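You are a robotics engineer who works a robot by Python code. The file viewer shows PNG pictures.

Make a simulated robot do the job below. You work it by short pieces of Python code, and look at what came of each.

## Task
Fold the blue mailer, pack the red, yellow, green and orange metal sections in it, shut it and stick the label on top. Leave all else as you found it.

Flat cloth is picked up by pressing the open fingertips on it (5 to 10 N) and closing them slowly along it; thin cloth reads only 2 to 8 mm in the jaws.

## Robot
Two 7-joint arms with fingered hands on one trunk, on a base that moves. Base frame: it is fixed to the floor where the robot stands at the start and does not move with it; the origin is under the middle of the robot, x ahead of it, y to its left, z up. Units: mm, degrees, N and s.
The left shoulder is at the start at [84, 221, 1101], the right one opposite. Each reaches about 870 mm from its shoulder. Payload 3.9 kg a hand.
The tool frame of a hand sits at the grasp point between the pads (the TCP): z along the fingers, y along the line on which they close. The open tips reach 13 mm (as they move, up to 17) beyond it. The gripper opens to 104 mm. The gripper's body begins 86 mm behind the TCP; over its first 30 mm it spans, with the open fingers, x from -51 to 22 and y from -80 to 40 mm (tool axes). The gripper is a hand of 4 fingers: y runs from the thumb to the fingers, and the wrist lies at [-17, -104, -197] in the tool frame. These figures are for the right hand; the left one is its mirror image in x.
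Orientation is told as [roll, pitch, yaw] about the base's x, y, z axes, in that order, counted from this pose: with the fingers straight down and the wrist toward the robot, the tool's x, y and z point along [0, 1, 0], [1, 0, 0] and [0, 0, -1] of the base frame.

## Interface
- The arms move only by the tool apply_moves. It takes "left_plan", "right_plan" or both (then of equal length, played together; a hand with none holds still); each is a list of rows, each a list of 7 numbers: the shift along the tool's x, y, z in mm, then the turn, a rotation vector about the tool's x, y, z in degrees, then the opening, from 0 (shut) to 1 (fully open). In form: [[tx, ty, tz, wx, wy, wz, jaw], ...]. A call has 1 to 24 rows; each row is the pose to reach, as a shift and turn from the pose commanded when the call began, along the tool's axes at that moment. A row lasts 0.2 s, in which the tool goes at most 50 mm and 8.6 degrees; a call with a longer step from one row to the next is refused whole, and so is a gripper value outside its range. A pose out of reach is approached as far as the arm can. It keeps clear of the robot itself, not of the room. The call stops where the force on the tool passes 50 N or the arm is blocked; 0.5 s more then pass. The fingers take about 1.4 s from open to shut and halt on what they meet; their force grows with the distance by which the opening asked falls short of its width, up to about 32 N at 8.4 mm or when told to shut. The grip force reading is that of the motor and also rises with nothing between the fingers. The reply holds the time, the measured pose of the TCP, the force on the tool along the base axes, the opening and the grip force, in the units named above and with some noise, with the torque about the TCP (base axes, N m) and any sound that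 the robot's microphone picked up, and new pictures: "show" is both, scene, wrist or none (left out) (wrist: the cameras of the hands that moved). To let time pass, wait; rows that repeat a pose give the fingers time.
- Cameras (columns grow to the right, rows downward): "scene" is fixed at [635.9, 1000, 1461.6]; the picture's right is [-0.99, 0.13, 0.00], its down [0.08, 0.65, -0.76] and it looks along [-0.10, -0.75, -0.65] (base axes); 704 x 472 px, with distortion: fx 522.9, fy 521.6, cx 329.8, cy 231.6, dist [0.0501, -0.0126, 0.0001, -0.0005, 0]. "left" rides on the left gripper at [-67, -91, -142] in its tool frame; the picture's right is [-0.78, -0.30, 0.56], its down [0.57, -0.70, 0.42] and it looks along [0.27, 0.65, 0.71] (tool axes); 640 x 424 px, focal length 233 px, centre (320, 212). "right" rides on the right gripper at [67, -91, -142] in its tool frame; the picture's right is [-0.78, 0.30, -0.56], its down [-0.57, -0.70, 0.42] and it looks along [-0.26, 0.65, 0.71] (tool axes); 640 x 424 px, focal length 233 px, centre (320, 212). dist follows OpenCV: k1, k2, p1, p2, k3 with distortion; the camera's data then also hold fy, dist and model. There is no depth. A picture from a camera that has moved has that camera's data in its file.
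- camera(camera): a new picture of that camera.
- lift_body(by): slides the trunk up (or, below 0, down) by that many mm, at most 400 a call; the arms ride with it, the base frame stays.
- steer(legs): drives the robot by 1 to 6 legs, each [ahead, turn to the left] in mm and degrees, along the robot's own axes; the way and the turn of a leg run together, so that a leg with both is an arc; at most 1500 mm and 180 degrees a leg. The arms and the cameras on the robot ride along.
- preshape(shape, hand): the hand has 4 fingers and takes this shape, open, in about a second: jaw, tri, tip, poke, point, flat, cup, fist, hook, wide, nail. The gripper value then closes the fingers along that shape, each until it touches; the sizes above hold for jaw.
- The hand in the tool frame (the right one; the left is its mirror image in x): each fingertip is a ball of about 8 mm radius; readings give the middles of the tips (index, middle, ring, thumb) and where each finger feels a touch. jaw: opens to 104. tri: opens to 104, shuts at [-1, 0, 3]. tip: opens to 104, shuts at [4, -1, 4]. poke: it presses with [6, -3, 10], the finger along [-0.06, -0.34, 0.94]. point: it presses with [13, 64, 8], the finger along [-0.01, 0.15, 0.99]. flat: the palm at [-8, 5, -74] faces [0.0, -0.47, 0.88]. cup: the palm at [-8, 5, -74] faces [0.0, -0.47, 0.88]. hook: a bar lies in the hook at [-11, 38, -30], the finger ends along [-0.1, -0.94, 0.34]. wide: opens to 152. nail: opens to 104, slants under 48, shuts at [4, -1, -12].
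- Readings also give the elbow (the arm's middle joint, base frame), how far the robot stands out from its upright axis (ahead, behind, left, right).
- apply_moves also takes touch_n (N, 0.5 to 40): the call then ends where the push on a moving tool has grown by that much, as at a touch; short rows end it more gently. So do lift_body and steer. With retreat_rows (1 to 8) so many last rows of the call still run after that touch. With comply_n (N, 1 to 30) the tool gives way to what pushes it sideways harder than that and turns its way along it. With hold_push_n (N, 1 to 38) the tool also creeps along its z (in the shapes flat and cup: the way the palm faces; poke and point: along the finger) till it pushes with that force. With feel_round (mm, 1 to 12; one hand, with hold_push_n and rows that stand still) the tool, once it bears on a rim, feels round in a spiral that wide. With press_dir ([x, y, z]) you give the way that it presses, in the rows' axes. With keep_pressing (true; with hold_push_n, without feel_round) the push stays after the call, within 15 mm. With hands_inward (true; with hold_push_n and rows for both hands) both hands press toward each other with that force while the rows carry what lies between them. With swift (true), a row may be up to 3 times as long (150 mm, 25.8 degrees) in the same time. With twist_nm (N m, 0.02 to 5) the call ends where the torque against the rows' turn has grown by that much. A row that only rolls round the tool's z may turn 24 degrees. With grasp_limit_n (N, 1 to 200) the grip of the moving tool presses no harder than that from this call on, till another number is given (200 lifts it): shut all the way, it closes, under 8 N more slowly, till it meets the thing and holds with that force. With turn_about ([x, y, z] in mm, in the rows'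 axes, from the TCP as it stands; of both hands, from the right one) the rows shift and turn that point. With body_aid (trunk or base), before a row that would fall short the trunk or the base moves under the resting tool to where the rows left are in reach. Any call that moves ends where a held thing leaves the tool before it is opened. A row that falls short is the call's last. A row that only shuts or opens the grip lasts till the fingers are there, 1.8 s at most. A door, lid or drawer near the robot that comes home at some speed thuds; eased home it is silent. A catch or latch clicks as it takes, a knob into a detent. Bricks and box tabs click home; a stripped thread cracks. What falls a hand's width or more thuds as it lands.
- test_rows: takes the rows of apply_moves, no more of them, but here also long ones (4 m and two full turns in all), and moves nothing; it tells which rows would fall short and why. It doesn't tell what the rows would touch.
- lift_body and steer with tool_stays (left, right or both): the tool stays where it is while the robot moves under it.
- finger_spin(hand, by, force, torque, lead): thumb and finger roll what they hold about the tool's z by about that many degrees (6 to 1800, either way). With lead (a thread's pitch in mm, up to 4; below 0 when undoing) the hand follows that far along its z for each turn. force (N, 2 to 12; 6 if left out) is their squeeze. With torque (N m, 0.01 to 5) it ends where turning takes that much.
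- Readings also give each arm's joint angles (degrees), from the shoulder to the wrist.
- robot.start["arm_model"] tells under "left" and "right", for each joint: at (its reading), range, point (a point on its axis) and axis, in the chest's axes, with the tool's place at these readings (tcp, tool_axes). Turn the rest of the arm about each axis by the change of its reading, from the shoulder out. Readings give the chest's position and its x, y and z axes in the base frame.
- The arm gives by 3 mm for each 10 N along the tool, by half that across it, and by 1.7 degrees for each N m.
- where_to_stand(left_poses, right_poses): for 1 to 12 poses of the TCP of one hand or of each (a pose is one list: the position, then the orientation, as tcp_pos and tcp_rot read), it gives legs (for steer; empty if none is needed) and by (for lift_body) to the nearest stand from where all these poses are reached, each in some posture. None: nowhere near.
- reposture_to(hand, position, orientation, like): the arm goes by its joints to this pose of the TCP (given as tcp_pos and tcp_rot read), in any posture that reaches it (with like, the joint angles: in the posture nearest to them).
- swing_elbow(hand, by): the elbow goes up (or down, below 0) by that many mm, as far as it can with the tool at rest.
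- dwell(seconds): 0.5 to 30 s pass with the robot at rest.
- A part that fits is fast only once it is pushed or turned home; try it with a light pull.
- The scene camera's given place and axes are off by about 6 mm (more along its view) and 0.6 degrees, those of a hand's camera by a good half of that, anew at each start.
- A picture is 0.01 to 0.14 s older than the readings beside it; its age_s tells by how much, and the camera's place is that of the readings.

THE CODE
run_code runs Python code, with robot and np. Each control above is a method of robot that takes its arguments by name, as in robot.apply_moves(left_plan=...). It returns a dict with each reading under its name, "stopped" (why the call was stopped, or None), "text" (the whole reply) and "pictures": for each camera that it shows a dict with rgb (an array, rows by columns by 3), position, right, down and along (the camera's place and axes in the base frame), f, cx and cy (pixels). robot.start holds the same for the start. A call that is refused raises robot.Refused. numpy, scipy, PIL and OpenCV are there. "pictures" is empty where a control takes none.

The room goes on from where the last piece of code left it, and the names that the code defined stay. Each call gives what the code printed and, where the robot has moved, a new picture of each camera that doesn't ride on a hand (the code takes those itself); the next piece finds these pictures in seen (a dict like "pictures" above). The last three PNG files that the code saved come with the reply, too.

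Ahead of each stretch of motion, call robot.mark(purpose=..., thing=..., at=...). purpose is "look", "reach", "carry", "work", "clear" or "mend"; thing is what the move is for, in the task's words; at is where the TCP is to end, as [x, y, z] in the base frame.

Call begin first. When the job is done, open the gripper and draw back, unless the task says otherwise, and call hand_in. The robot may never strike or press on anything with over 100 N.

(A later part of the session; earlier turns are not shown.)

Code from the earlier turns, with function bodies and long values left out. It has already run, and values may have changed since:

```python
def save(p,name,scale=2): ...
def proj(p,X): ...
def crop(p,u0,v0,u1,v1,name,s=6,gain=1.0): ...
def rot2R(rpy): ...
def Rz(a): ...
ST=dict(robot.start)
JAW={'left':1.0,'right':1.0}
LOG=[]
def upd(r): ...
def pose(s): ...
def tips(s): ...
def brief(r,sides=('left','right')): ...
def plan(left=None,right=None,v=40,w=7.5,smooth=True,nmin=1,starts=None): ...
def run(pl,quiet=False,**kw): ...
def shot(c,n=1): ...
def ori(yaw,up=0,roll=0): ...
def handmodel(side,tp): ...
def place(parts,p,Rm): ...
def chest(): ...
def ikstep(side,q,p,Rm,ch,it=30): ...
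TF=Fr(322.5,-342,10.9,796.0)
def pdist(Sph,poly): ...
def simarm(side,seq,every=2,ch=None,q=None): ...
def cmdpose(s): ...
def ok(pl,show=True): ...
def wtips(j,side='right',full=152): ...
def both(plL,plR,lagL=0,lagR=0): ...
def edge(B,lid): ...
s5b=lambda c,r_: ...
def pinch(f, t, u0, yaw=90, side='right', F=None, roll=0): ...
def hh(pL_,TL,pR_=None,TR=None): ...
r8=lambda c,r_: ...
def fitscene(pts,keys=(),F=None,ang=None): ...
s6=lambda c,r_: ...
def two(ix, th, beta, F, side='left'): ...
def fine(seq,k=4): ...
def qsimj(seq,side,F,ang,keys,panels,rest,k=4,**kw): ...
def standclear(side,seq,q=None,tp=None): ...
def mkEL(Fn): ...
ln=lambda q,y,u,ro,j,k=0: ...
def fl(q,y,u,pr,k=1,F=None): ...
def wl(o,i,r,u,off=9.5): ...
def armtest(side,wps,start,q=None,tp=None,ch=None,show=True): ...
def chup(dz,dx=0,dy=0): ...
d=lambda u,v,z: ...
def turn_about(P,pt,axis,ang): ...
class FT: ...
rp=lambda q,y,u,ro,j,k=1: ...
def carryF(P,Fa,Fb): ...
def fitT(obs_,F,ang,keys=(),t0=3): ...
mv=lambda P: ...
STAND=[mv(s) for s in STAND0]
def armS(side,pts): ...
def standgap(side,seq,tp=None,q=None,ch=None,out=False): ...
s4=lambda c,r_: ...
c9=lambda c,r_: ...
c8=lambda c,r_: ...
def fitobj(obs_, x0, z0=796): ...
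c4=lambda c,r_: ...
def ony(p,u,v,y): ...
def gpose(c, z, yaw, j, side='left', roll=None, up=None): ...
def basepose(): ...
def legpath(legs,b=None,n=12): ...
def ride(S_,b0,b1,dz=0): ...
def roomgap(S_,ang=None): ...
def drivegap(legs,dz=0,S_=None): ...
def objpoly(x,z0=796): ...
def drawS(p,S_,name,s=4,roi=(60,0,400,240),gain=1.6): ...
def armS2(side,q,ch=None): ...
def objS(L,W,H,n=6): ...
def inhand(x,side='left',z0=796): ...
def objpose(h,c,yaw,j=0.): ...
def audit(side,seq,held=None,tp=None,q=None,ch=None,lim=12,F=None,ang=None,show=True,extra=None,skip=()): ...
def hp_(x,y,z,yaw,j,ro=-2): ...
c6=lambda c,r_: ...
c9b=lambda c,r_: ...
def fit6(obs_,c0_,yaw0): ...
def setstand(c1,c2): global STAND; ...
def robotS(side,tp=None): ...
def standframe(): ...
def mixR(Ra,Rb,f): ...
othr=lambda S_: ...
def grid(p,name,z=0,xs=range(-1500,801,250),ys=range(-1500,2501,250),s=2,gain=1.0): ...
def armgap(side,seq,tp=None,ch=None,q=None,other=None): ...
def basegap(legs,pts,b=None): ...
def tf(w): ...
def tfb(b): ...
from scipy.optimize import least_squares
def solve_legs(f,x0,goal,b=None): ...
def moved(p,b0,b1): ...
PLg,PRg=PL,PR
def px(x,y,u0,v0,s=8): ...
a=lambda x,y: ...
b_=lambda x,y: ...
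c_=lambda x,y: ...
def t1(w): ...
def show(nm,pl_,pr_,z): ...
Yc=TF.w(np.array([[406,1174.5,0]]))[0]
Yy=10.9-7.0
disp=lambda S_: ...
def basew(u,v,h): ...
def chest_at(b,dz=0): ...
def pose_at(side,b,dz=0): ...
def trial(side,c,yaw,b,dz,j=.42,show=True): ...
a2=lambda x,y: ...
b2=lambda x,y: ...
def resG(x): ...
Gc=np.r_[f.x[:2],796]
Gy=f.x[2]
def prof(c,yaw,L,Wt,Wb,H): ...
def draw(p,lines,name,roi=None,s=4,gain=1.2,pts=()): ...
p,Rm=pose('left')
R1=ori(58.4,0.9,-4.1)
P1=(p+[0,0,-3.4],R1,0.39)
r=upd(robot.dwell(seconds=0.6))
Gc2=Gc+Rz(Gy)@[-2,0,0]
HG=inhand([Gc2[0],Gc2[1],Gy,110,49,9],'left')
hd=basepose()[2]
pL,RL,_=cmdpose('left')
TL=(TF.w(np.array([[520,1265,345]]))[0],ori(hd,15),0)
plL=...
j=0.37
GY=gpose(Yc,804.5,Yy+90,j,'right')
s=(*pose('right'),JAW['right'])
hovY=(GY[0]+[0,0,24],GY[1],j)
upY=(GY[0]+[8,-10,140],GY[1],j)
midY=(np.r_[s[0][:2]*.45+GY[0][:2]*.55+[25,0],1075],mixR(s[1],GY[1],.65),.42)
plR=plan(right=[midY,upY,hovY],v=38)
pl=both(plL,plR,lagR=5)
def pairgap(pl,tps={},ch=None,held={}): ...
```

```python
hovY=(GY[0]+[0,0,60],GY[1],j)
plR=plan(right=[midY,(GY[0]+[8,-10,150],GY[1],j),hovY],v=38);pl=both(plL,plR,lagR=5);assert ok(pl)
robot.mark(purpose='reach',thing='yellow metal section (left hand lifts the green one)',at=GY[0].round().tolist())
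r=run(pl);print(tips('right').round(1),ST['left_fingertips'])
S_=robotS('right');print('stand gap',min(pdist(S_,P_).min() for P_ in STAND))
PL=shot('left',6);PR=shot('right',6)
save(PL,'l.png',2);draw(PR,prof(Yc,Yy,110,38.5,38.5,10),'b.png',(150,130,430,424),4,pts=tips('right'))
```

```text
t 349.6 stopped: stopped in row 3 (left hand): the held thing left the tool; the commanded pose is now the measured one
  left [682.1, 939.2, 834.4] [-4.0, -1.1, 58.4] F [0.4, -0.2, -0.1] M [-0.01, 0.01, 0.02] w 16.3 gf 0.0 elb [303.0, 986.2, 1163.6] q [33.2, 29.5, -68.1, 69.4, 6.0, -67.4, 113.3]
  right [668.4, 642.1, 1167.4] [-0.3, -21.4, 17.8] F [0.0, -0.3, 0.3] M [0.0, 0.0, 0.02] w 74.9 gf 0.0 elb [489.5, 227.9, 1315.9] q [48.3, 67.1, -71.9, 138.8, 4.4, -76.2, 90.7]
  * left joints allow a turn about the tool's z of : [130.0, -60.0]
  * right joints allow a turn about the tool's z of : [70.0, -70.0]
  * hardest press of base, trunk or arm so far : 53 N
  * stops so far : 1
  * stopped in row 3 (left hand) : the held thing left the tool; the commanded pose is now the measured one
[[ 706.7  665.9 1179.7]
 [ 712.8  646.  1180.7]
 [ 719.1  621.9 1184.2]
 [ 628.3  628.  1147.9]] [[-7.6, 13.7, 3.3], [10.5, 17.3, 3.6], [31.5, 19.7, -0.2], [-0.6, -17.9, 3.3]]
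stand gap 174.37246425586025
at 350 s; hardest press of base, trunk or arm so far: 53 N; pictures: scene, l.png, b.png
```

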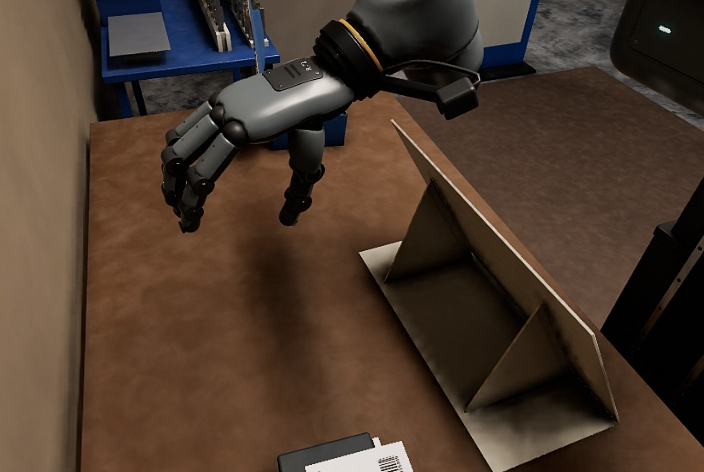

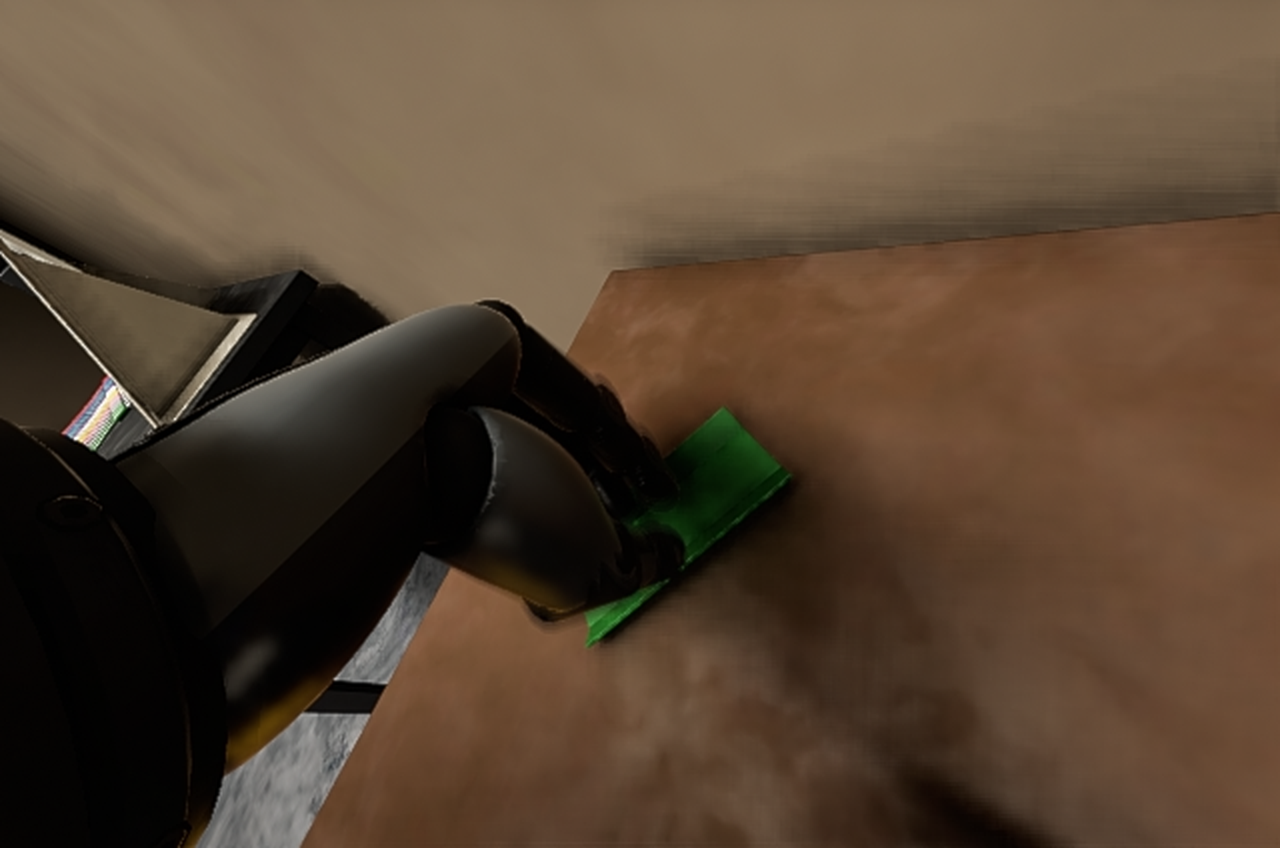

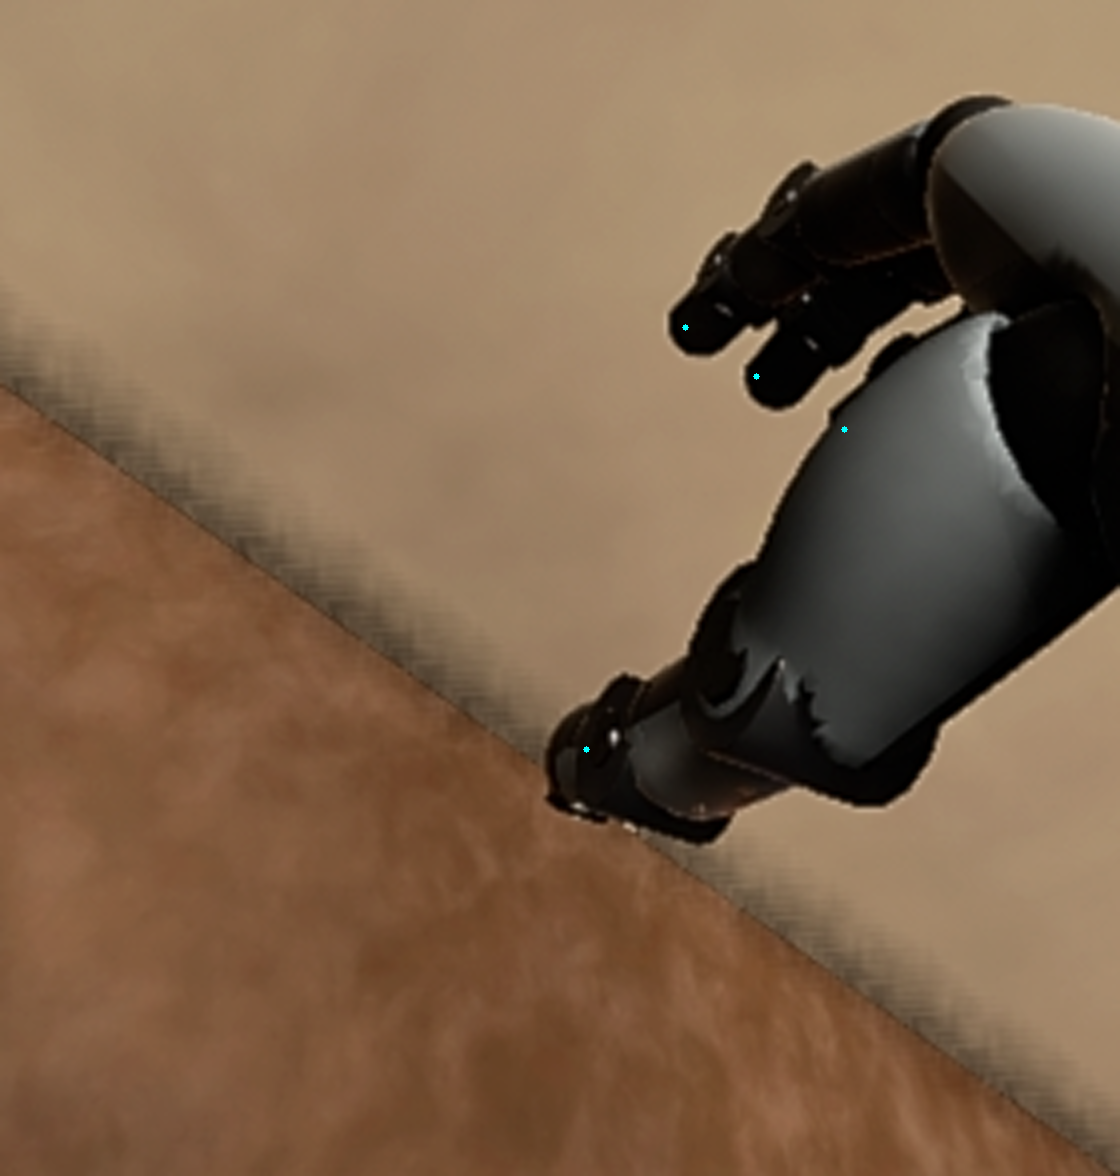

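```python
for r in LOG:
    if r.get('left_shape')=='nail' and r.get('left_touch') is not None:
        Rm=rot2R(r['left_tcp_rot']);T=np.array(r['left_fingertips'])
        print(r['clock'],r['left_tcp_pos'],r['left_tcp_rot'],'F',r['left_ft_force'],'w',r['left_grip_width'],r['left_finger_force'],'tips',T[[0,3]].tolist(),'z',(T[[0,3]]@Rm.T+r['left_tcp_pos'])[:,2].round(1),'touch',[r['left_touch'][i] for i in(0,3)])
print()
for r in LOG[-90:]:
    if r.get('left_shape')=='wide' and r.get('left_touch') is not None and r['clock']>240:
        Rm=rot2R(r['left_tcp_rot']);T=np.array(r['left_fingertips'])
        print(r['clock'],r['left_tcp_pos'],'F',r['left_ft_force'],'w',r['left_grip_width'],r['left_finger_force'],'z',(T@Rm.T+r['left_tcp_pos'])[:,2].round(1),'touch-tip',[None if t is None else (np.array(t)-T[i]).round(1).tolist() for i,t in enumerate(r['left_touch'])])
crop(PLg,270,160,360,370,'a.png',s=6,gain=4);crop(PL,280,190,410,335,'b.png',s=8,gain=2)
```

```text
281.1 [873.7, 314.4, 791.5] [-0.6, -0.1, 92.5] F [-0.4, 0.2, 2.8] w 20.2 7.2 tips [[-8.7, 15.9, -12.7], [0.2, -19.6, -12.1]] z [804.3 803.6] touch [[-9.0, 9.8, -11.2], [0.8, -13.6, -10.9]]
282.1 [874.0, 314.2, 811.6] [-0.6, -0.1, 92.5] F [0.3, 0.3, -0.9] w 18.5 7.3 tips [[-8.8, 15.7, -12.9], [0.2, -19.6, -12.1]] z [824.6 823.7] touch [[-4.1, 10.0, -6.7], [4.0, -12.7, -6.0]]
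285.7 [666.5, 162.3, 879.9] [-0.4, 0.3, 17.3] F [0.7, -0.3, -0.7] w 18.5 6.6 tips [[-8.8, 15.7, -12.9], [-0.9, -19.2, -13.4]] z [892.8 893.4] touch [[-3.6, 10.2, -6.4], [4.1, -13.2, -6.3]]
287.9 [572.2, 97.0, 904.1] [-0.4, 0.3, 5.3] F [0.9, 0.2, 0.0] w 18.5 7.9 tips [[-8.8, 15.7, -12.9], [-0.9, -19.2, -13.4]] z [917.  917.6] touch [[-4.4, 10.5, -6.2], [2.8, -12.9, -4.9]]
289.8 [418.2, 82.6, 904.3] [-0.2, -0.2, 5.6] F [0.0, 0.2, 0.1] w 18.5 6.9 tips [[-8.8, 15.7, -12.9], [-0.9, -19.2, -13.4]] z [917.3 917.6] touch [[-3.7, 9.8, -6.6], [2.9, -12.7, -5.5]]
293.4 [570.0, -106.7, 816.3] [-0.8, -0.3, 10.3] F [0.3, 0.2, 0.2] w 18.5 6.7 tips [[-8.8, 15.7, -12.9], [-0.9, -19.2, -13.4]] z [829.4 829.6] touch [[-4.0, 9.7, -5.5], [1.7, -13.2, -4.6]]
294.7 [572.9, -108.7, 800.8] [-0.8, -0.3, 10.3] F [-0.3, -1.1, 1.5] w 18.5 7.3 tips [[-8.1, 14.9, -11.8], [-0.5, -19.1, -13.4]] z [812.8 814.1] touch [[-4.3, 11.0, -5.9], [-0.7, -12.5, -6.0]]
296.2 [572.7, -107.8, 800.0] [-0.8, -0.3, 10.3] F [-1.4, 0.7, -0.3] w 36.8 0.0 tips [[-9.4, 25.8, -12.2], [0.1, -27.5, -13.9]] z [812.5 813.8] touch [[-14.9, 60.3, -39.2], None]

243.9 [547.0, -29.5, 832.8] F [-0.4, 0.2, -0.6] w 9.1 31.4 z [830.1 832.  833.9 831. ] touch-tip [[0.3, -5.2, -0.3], [1.1, -5.3, 0.9], [1.3, -6.0, -0.9], [-1.1, 5.4, 1.4]]
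254.3 [942.2, 119.6, 808.2] F [-0.6, 0.2, 0.5] w 59.1 0.1 z [804.9 804.  806.4 805.4] touch-tip [None, [4.8, -0.6, 9.8], None, None]
256.0 [942.2, 119.8, 808.1] F [0.0, 0.5, 0.4] w 34.8 20.3 z [805.6 803.5 806.3 805. ] touch-tip [[-0.8, -4.7, 0.6], [-0.1, -4.8, -0.3], [0.3, -6.5, 0.0], [-0.8, 5.1, 0.7]]
261.1 [551.1, -199.9, 819.7] F [0.6, 0.2, 0.2] w 34.5 20.2 z [817.3 815.2 818.1 816.4] touch-tip [[-0.6, -4.5, -0.1], [0.2, -4.9, 0.3], [-0.4, -5.8, 1.8], [-0.9, 7.3, 0.4]]
262.3 [553.6, -199.9, 813.1] F [-0.8, 0.2, -0.3] w 35.0 19.9 z [810.7 808.6 811.5 809.9] touch-tip [[-0.4, -5.4, 0.1], [-0.4, -5.2, -0.4], [-0.2, -7.4, 0.5], [-0.3, 6.6, 0.0]]
271.9 [884.8, 314.5, 808.4] F [-0.2, -0.4, 3.7] w 32.3 0.1 z [806.4 803.9 805.9 805.5] touch-tip [None, [4.9, -2.0, 7.7], None, None]
273.0 [886.2, 314.5, 809.4] F [-0.2, 1.1, 3.4] w 23.0 0.1 z [805.3 804.8 807.2 806.5] touch-tip [[0.2, -6.7, 0.4], [4.7, -2.6, 9.0], None, [6.7, -2.1, 9.6]]
345.1 [680.7, 937.9, 809.7] F [-0.4, 0.0, 4.4] w 42.9 14.2 z [806.1 804.  806.  807.1] touch-tip [[0.4, -5.3, 3.2], [-1.0, -5.8, 0.6], [0.3, -5.8, 3.8], [1.0, 4.8, 4.9]]
347.2 [681.1, 939.4, 808.0] F [0.2, 0.6, 2.6] w 61.1 0.0 z [805.7 803.3 806.9 803.8] touch-tip [None, [4.9, -0.7, 8.9], None, [1.0, -4.2, 8.4]]
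347.9 [682.6, 937.7, 807.3] F [0.2, 0.0, 2.9] w 49.9 0.1 z [804.1 802.6 804.8 804.1] touch-tip [None, [3.8, -1.0, 7.2], [1.2, -7.4, 0.5], [-1.1, -1.0, 8.1]]
348.5 [682.3, 937.4, 807.3] F [-0.2, 0.5, 2.7] w 43.4 14.0 z [804.2 803.7 805.  803.1] touch-tip [[0.2, -5.2, 0.6], [2.7, -4.1, 4.7], [0.7, -5.9, 2.0], [-0.6, 4.7, 0.4]]
at 350 s; hardest press of base, trunk or arm so far: 53 N; pictures: a.png, b.png
```

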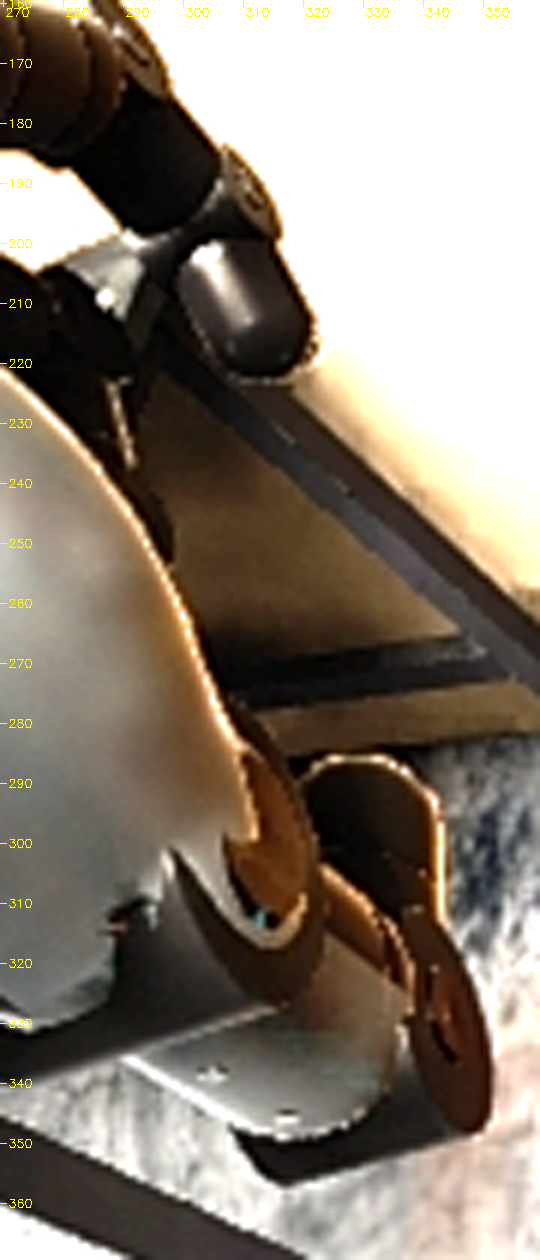

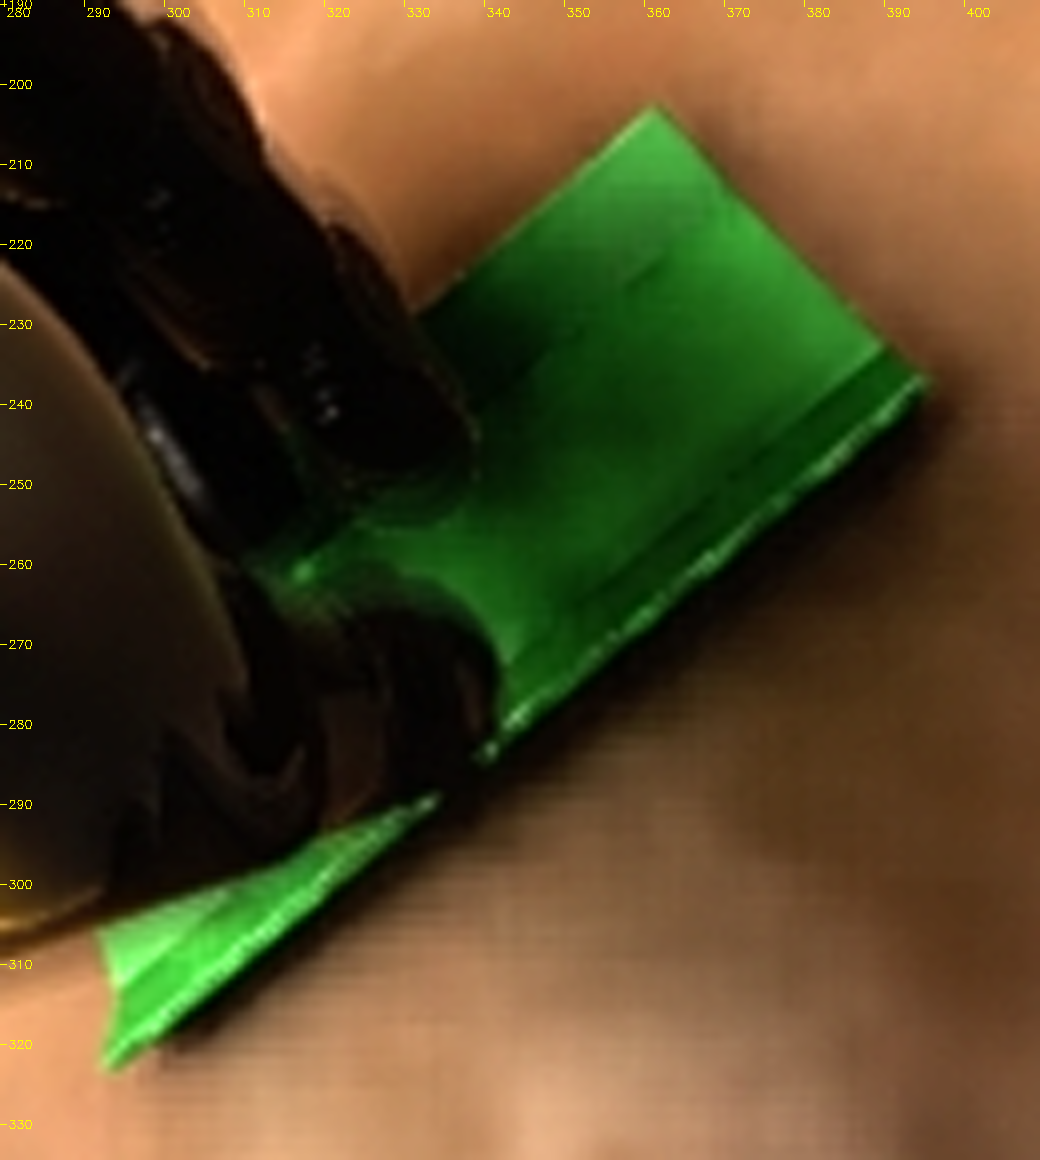

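```python
robot.mark(purpose='mend',thing='green metal section',at=[678,938,793])
r=upd(robot.preshape(shape='nail',hand='left'));JAW['left']=1.0;brief(r,['left']);print(tips('left').round(1))
PL=shot('left',8);PR=shot('right',8)
crop(PL,280,190,410,335,'a.png',s=8,gain=2);crop(PR,0,215,100,290,'b.png',s=10,gain=1.6)
```

```text
t 351.0 stopped: None
  left [681.5, 939.2, 834.0] [-4.0, -1.1, 58.4] F [0.5, 0.0, 0.0] M [0.0, -0.02, 0.03] w 96.1 gf 0.1 elb [303.0, 986.2, 1163.6] q [33.2, 29.5, -68.1, 69.3, 6.0, -67.4, 113.3]
  * hardest press of base, trunk or arm so far : 53 N
  * stops so far : 1
[[720.4 979.8 831.6]
 [667.3 942.5 877.5]
 [647.7 949.  882.1]
 [652.  891.3 831.4]]
at 351 s; hardest press of base, trunk or arm so far: 53 N; pictures: scene, a.png, b.png
```

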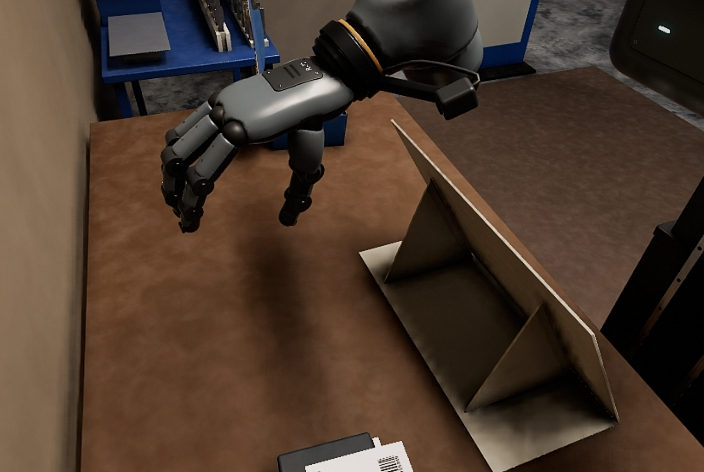

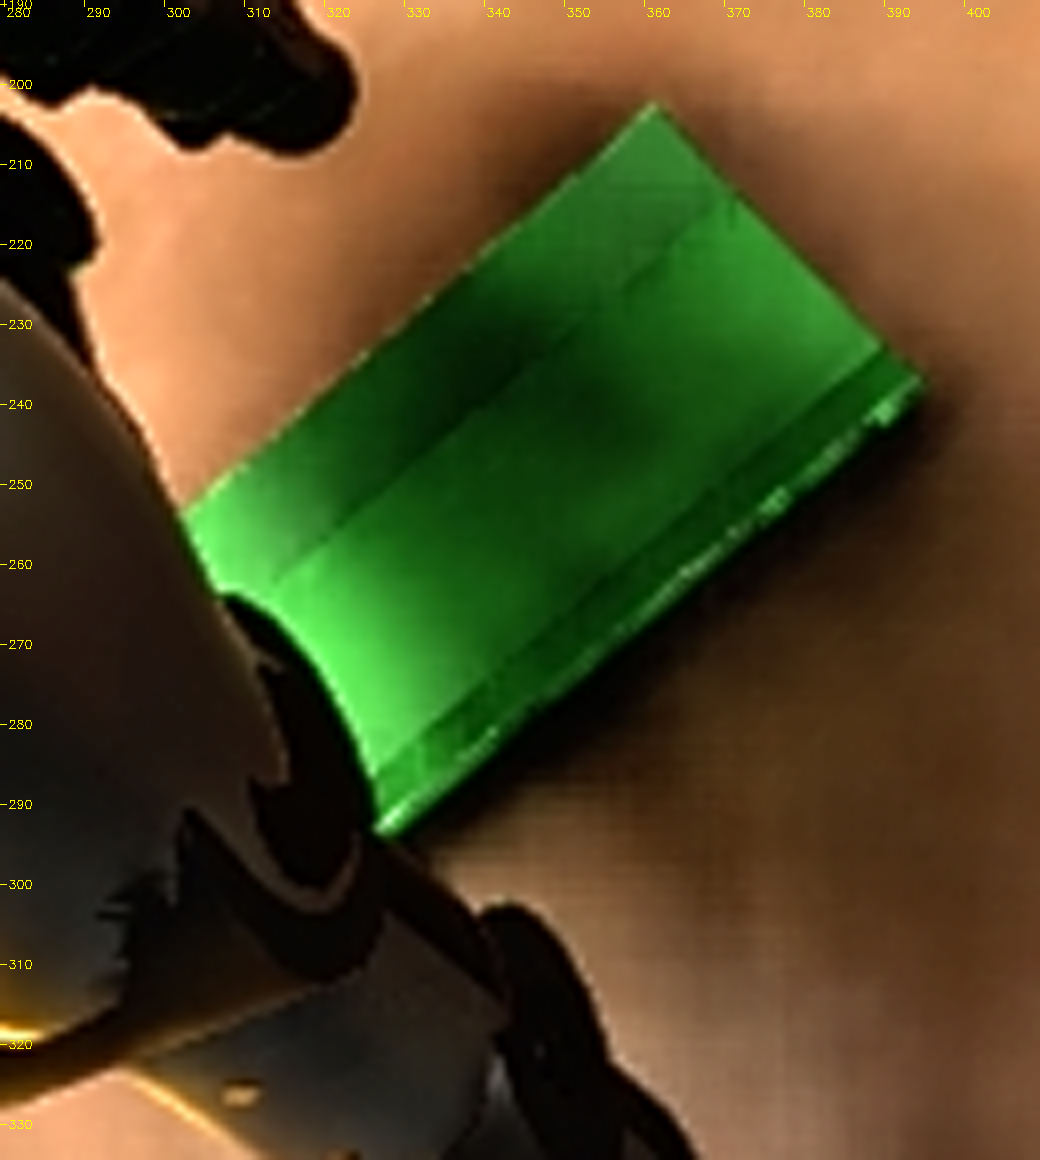

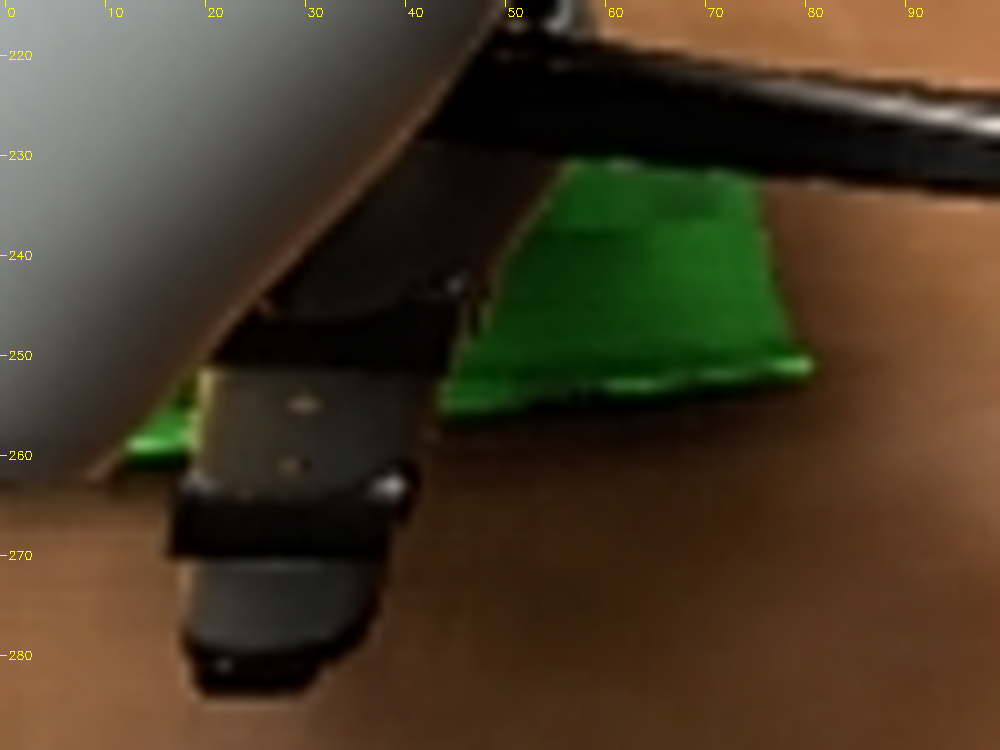

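```python
a3=lambda x,y:px(x,y,280,190,8)
pts_=[(a3(656,99),1,1,1),(a3(930,380),1,-1,1),(a3(884,343),1,-1,0),(a3(724,196),1,1,0),(a3(106,1074),-1,-1,1)]
lin_=[(a3(181,515),1,1),(a3(384,842),-1,1),(a3(272,586),1,0),(a3(372,768),-1,0)]
def resG2(x):
    P_=lambda e,s,t:np.array([x[0],x[1],796])+Rz(x[2])@[e*55,s*(x[3] if t else x[4])/2,x[5] if t else 1.5]
    o=[]
    for uv,e,s,t in pts_: o+=list(proj(PL,P_(e,s,t))[0]-uv)
    for uv,s,t in lin_:
        A_,B_=proj(PL,[P_(1,s,t),P_(-1,s,t)]);dd=(B_-A_)/np.linalg.norm(B_-A_);o.append(dd[0]*(uv[1]-A_[1])-dd[1]*(uv[0]-A_[0]))
    return o
f=least_squares(resG2,[678,940,-22,49,27.5,9]);print(f.x.round(1),np.abs(f.fun).round(1))
Gc=np.r_[f.x[:2],796];Gy=f.x[2]
def npose(c,z,yaw_obj,j,side='left',T=None):
    # nail pinch: the line thumb->index along yaw_obj, tip centres at height z
    T=np.array([[-9.5,33.7,-10.0],[0,-35.6,-10.6]]) if T is None else np.array(T)
    if side=='right': T=T*[-1,1,1]
    dd=T[0]-T[1];off=np.degrees(np.arctan2(dd[0],dd[1]));Rl=ori(yaw_obj-off,0,0);m=T.mean(0)
    return (np.array([c[0],c[1],z])-Rl@m,Rl,j)
GN=npose(Gc,803.5,Gy+90,0.51);print(GN[0],Gy+90)
T_=np.array([[-9.5,33.7,-10.0],[0,-35.6,-10.6]])@GN[1].T+GN[0];print(((T_-Gc)@Rz(Gy)).round(1))
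pl=plan(left=[(GN[0]+[0,0,18],GN[1],GN[2])],v=15,nmin=5);print(ok(pl));simarm('left',pl['left']+[GN],every=9);
```

```text
[686.3 954.9 -21.2  49.4  27.2   9.4] [0.6 0.4 0.1 0.3 0.4 0.1 0.9 0.8 0.1 0.1 0.1 0.2 0.1 0.5]
[681.9 956.9 793.2] 68.82080726908947
[[  0.   35.    7.2]
 [  0.  -35.    7.8]]
True
0 [682. 939. 834.] q [ 33.  30. -68.  71.   6. -68. 113.] e 0 elb [ 305.  989. 1165.] wr [ 599.  863. 1027.]
6 [682. 957. 793.] q [ 38.  16. -67.  46.  13. -71. 120.] e 0 elb [ 344.  924. 1160.] wr [641. 859. 990.]
at 351 s; hardest press of base, trunk or arm so far: 53 N; pictures: scene
```

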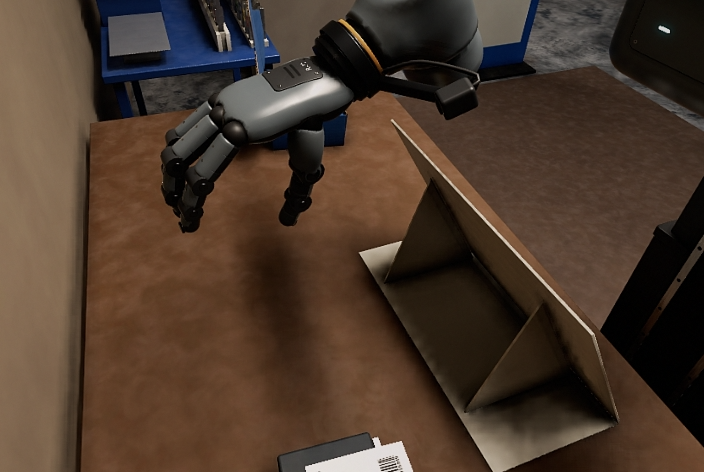

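```python
GN=npose(Gc,803.5,Gy+90-2,0.51)
pl=plan(left=[(GN[0]+[0,0,28],GN[1],.6),(GN[0]+[0,0,17],GN[1],GN[2])],v=10,nmin=5);assert ok(pl)
r=run(pl);assert not r['stopped'];print(((tips('left')[[0,3]]-Gc)@Rz(Gy)).round(1),ST['left_fingertips'])
PL=shot('left',6);draw(PL,prof(Gc,Gy,110,49.4,27.2,9.4),'a.png',(240,150,440,380),5,gain=2,pts=tips('left')[[0,3]])
```

```text
t 352.6 stopped: None
  left [681.9, 957.3, 810.2] [0.2, 0.2, 74.9] F [0.2, 0.8, -1.0] M [-0.01, 0.04, -0.02] w 54.9 gf 0.0 elb [337.2, 935.0, 1163.4] q [37.0, 18.7, -65.3, 51.2, 11.8, -72.6, 117.9]
  * left joints allow a turn about the tool's z of : [130.0, -20.0]
  * hardest press of base, trunk or arm so far : 53 N
  * stops so far : 1
[[  1.2  34.9  21.4]
 [ -0.5 -34.6  21.6]] [[-9.8, 33.3, -7.4], [11.5, -3.4, -45.7], [30.4, -7.8, -53.7], [-0.7, -35.6, -7.3]]
at 353 s; hardest press of base, trunk or arm so far: 53 N; pictures: scene, a.png
```

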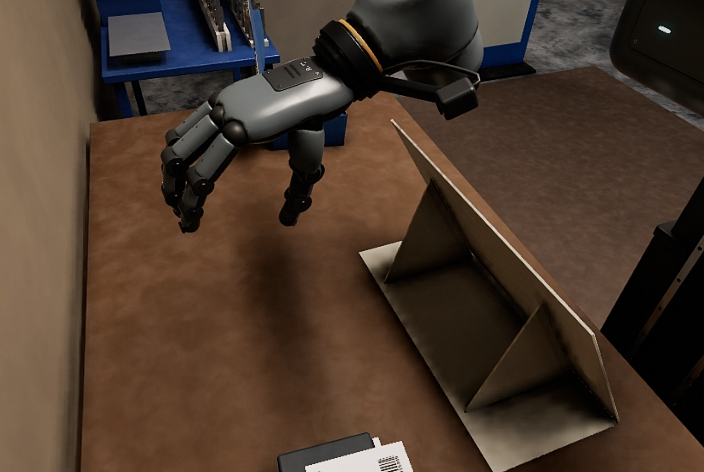

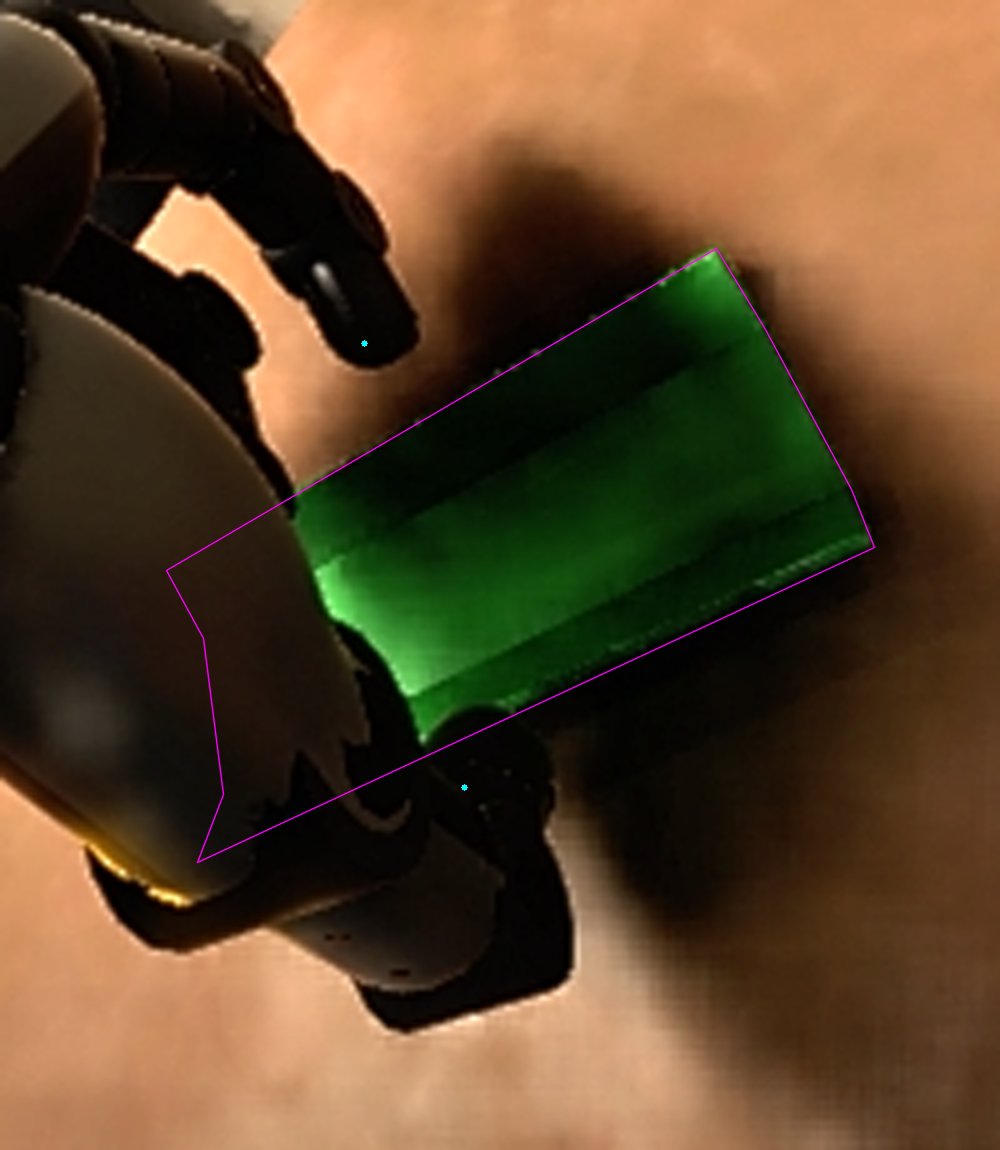

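```python
p,Rm=pose('left');sh=Rm[:,1]*0.7;sh[2]=0
pl=plan(left=[(p+sh+[0,0,-17],Rm,0.475)],v=7,nmin=3);r=run(pl,quiet=True);assert not r['stopped']
print(((tips('left')[[0,3]]-Gc)@Rz(Gy)).round(1),r['left_ft_force'],r.get('left_touch'))
r=upd(robot.apply_moves(left_plan=[[0,0,0,0,0,0,.475]]*4,hold_push_n=4));brief(r,['left']);print(((tips('left')[[0,3]]-Gc)@Rz(Gy)).round(1),ST['left_fingertips'])
assert not r['stopped']
T_=(tips('left')[[0,3]]-Gc)@Rz(Gy);assert T_[:,2].max()<10.5
r=upd(robot.apply_moves(left_plan=[[0,0,0,0,0,0,0]]*3,hold_push_n=4,grasp_limit_n=5));JAW['left']=0;brief(r,['left']);print(((tips('left')[[0,3]]-Gc)@Rz(Gy)).round(1),ST['left_fingertips'])
PL=shot('left',6);draw(PL,prof(Gc,Gy,110,49.4,27.2,9.4),'a.png',(240,150,440,380),5,gain=2,pts=tips('left')[[0,3]])
```

```text
[[  2.6  30.1   9.5]
 [ -1.7 -32.    9. ]] [0.3, 0.3, 1.9] [[-8.8, 24.0, -9.9], None, None, [-1.5, -26.6, -8.8]]
t 355.0 stopped: None
  left [681.9, 958.6, 791.8] [0.1, 0.2, 74.8] F [-0.1, 0.1, 2.6] M [-0.04, 0.0, -0.04] w 47.6 gf 1.3 elb [343.5, 918.1, 1156.7] q [37.8, 15.3, -66.6, 43.7, 11.9, -68.3, 118.5]
  * left_mean force : [-0.29, 0.18, 2.01]
  * left_touch : [[-8.7, 24.1, -12.1], None, None, [-2.4, -26.5, -6.8]]
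  * right_mean force : [0.13, -0.27, -0.23]
  * left joints allow a turn about the tool's z of : [120.0, -10.0]
  * hardest press of base, trunk or arm so far : 53 N
  * stops so far : 1
[[  1.5  32.5   6.6]
 [ -2.1 -30.5   7.8]] [[-10.1, 29.7, -10.9], [11.2, -4.6, -48.9], [29.5, -7.5, -55.8], [0.0, -32.6, -11.9]]
t 355.9 stopped: None
  left [682.5, 956.8, 790.0] [0.0, 0.4, 74.7] F [-1.2, -1.4, 1.9] M [-0.02, -0.02, -0.02] w 45.1 gf 6.1 elb [344.6, 914.1, 1160.0] q [37.9, 15.1, -66.7, 43.3, 12.0, -68.0, 118.5]
  * left_mean force : [-0.52, -0.75, 3.39]
  * left_touch : [[-10.1, 23.8, -12.4], None, None, [-1.6, -26.8, -11.0]]
  * right_mean force : [0.01, -0.17, 0.14]
  * left joints allow a turn about the tool's z of : [120.0, -10.0]
  * hardest press of base, trunk or arm so far : 53 N
  * stops so far : 1
[[  3.1  29.8   6. ]
 [ -1.  -31.    6.8]] [[-10.3, 28.4, -12.2], [11.2, -4.3, -54.4], [30.8, -5.9, -61.3], [0.0, -31.7, -12.6]]
at 356 s; hardest press of base, trunk or arm so far: 53 N; pictures: scene, a.png
```

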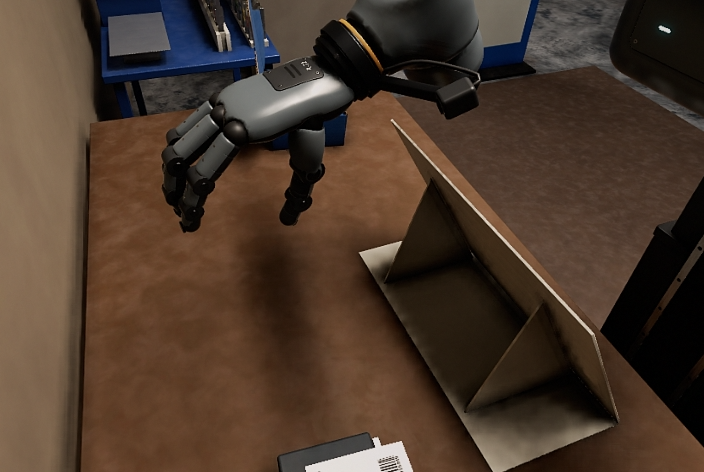

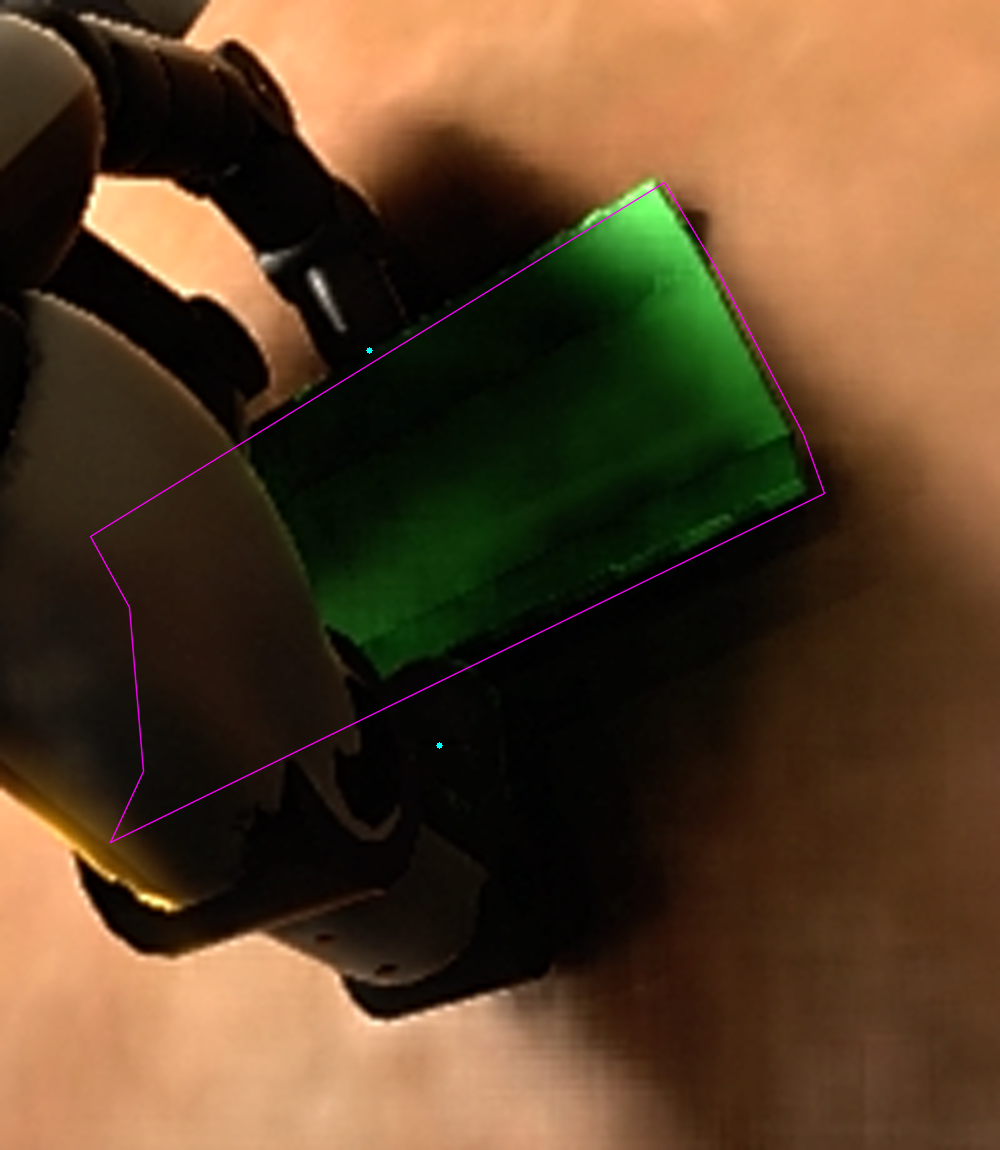

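```python
HG=inhand([Gc[0],Gc[1],Gy,110,49,9],'left')
robot.mark(purpose='carry',thing='green metal section',at=[682,957,820])
r=upd(robot.apply_moves(left_plan=[[0,0,-k,0,0,0,0] for k in(4,11,19,27)]));brief(r,['left']);print(ST['left_fingertips'])
PL=shot('left',6);PR=shot('right',4)
def heldprof(side,h,dims):
    p,Rm=pose(side);return [(Ln@h['R'].T+h['c'])@Rm.T+p for Ln in prof([0,0,0],0,*dims)]
draw(PL,heldprof('left',HG,(110,49.4,27.2,9.4)),'a.png',(240,150,440,380),5,gain=2,pts=tips('left')[[0,3]])
draw(PR,heldprof('left',HG,(110,49.4,27.2,9.4)),'b.png',(0,170,150,320),6,gain=2,pts=tips('left')[[0,3]])
```

```text
t 357.2 stopped: None
  left [682.6, 957.8, 816.4] [0.2, 0.2, 74.6] F [0.1, 0.1, -0.6] M [-0.01, 0.04, 0.02] w 45.1 gf 5.6 elb [335.8, 938.9, 1159.6] q [36.6, 19.5, -64.0, 53.1, 11.0, -73.8, 117.1]
  * left_touch : [[-9.1, 23.8, -12.8], None, None, [-0.5, -25.3, -13.0]]
  * left joints allow a turn about the tool's z of : [130.0, -20.0]
  * hardest press of base, trunk or arm so far : 53 N
  * stops so far : 1
[[-10.3, 28.4, -12.2], [10.6, -3.8, -54.4], [29.5, -5.6, -61.7], [0.0, -31.7, -12.6]]
at 357 s; hardest press of base, trunk or arm so far: 53 N; pictures: scene, a.png, b.png
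```

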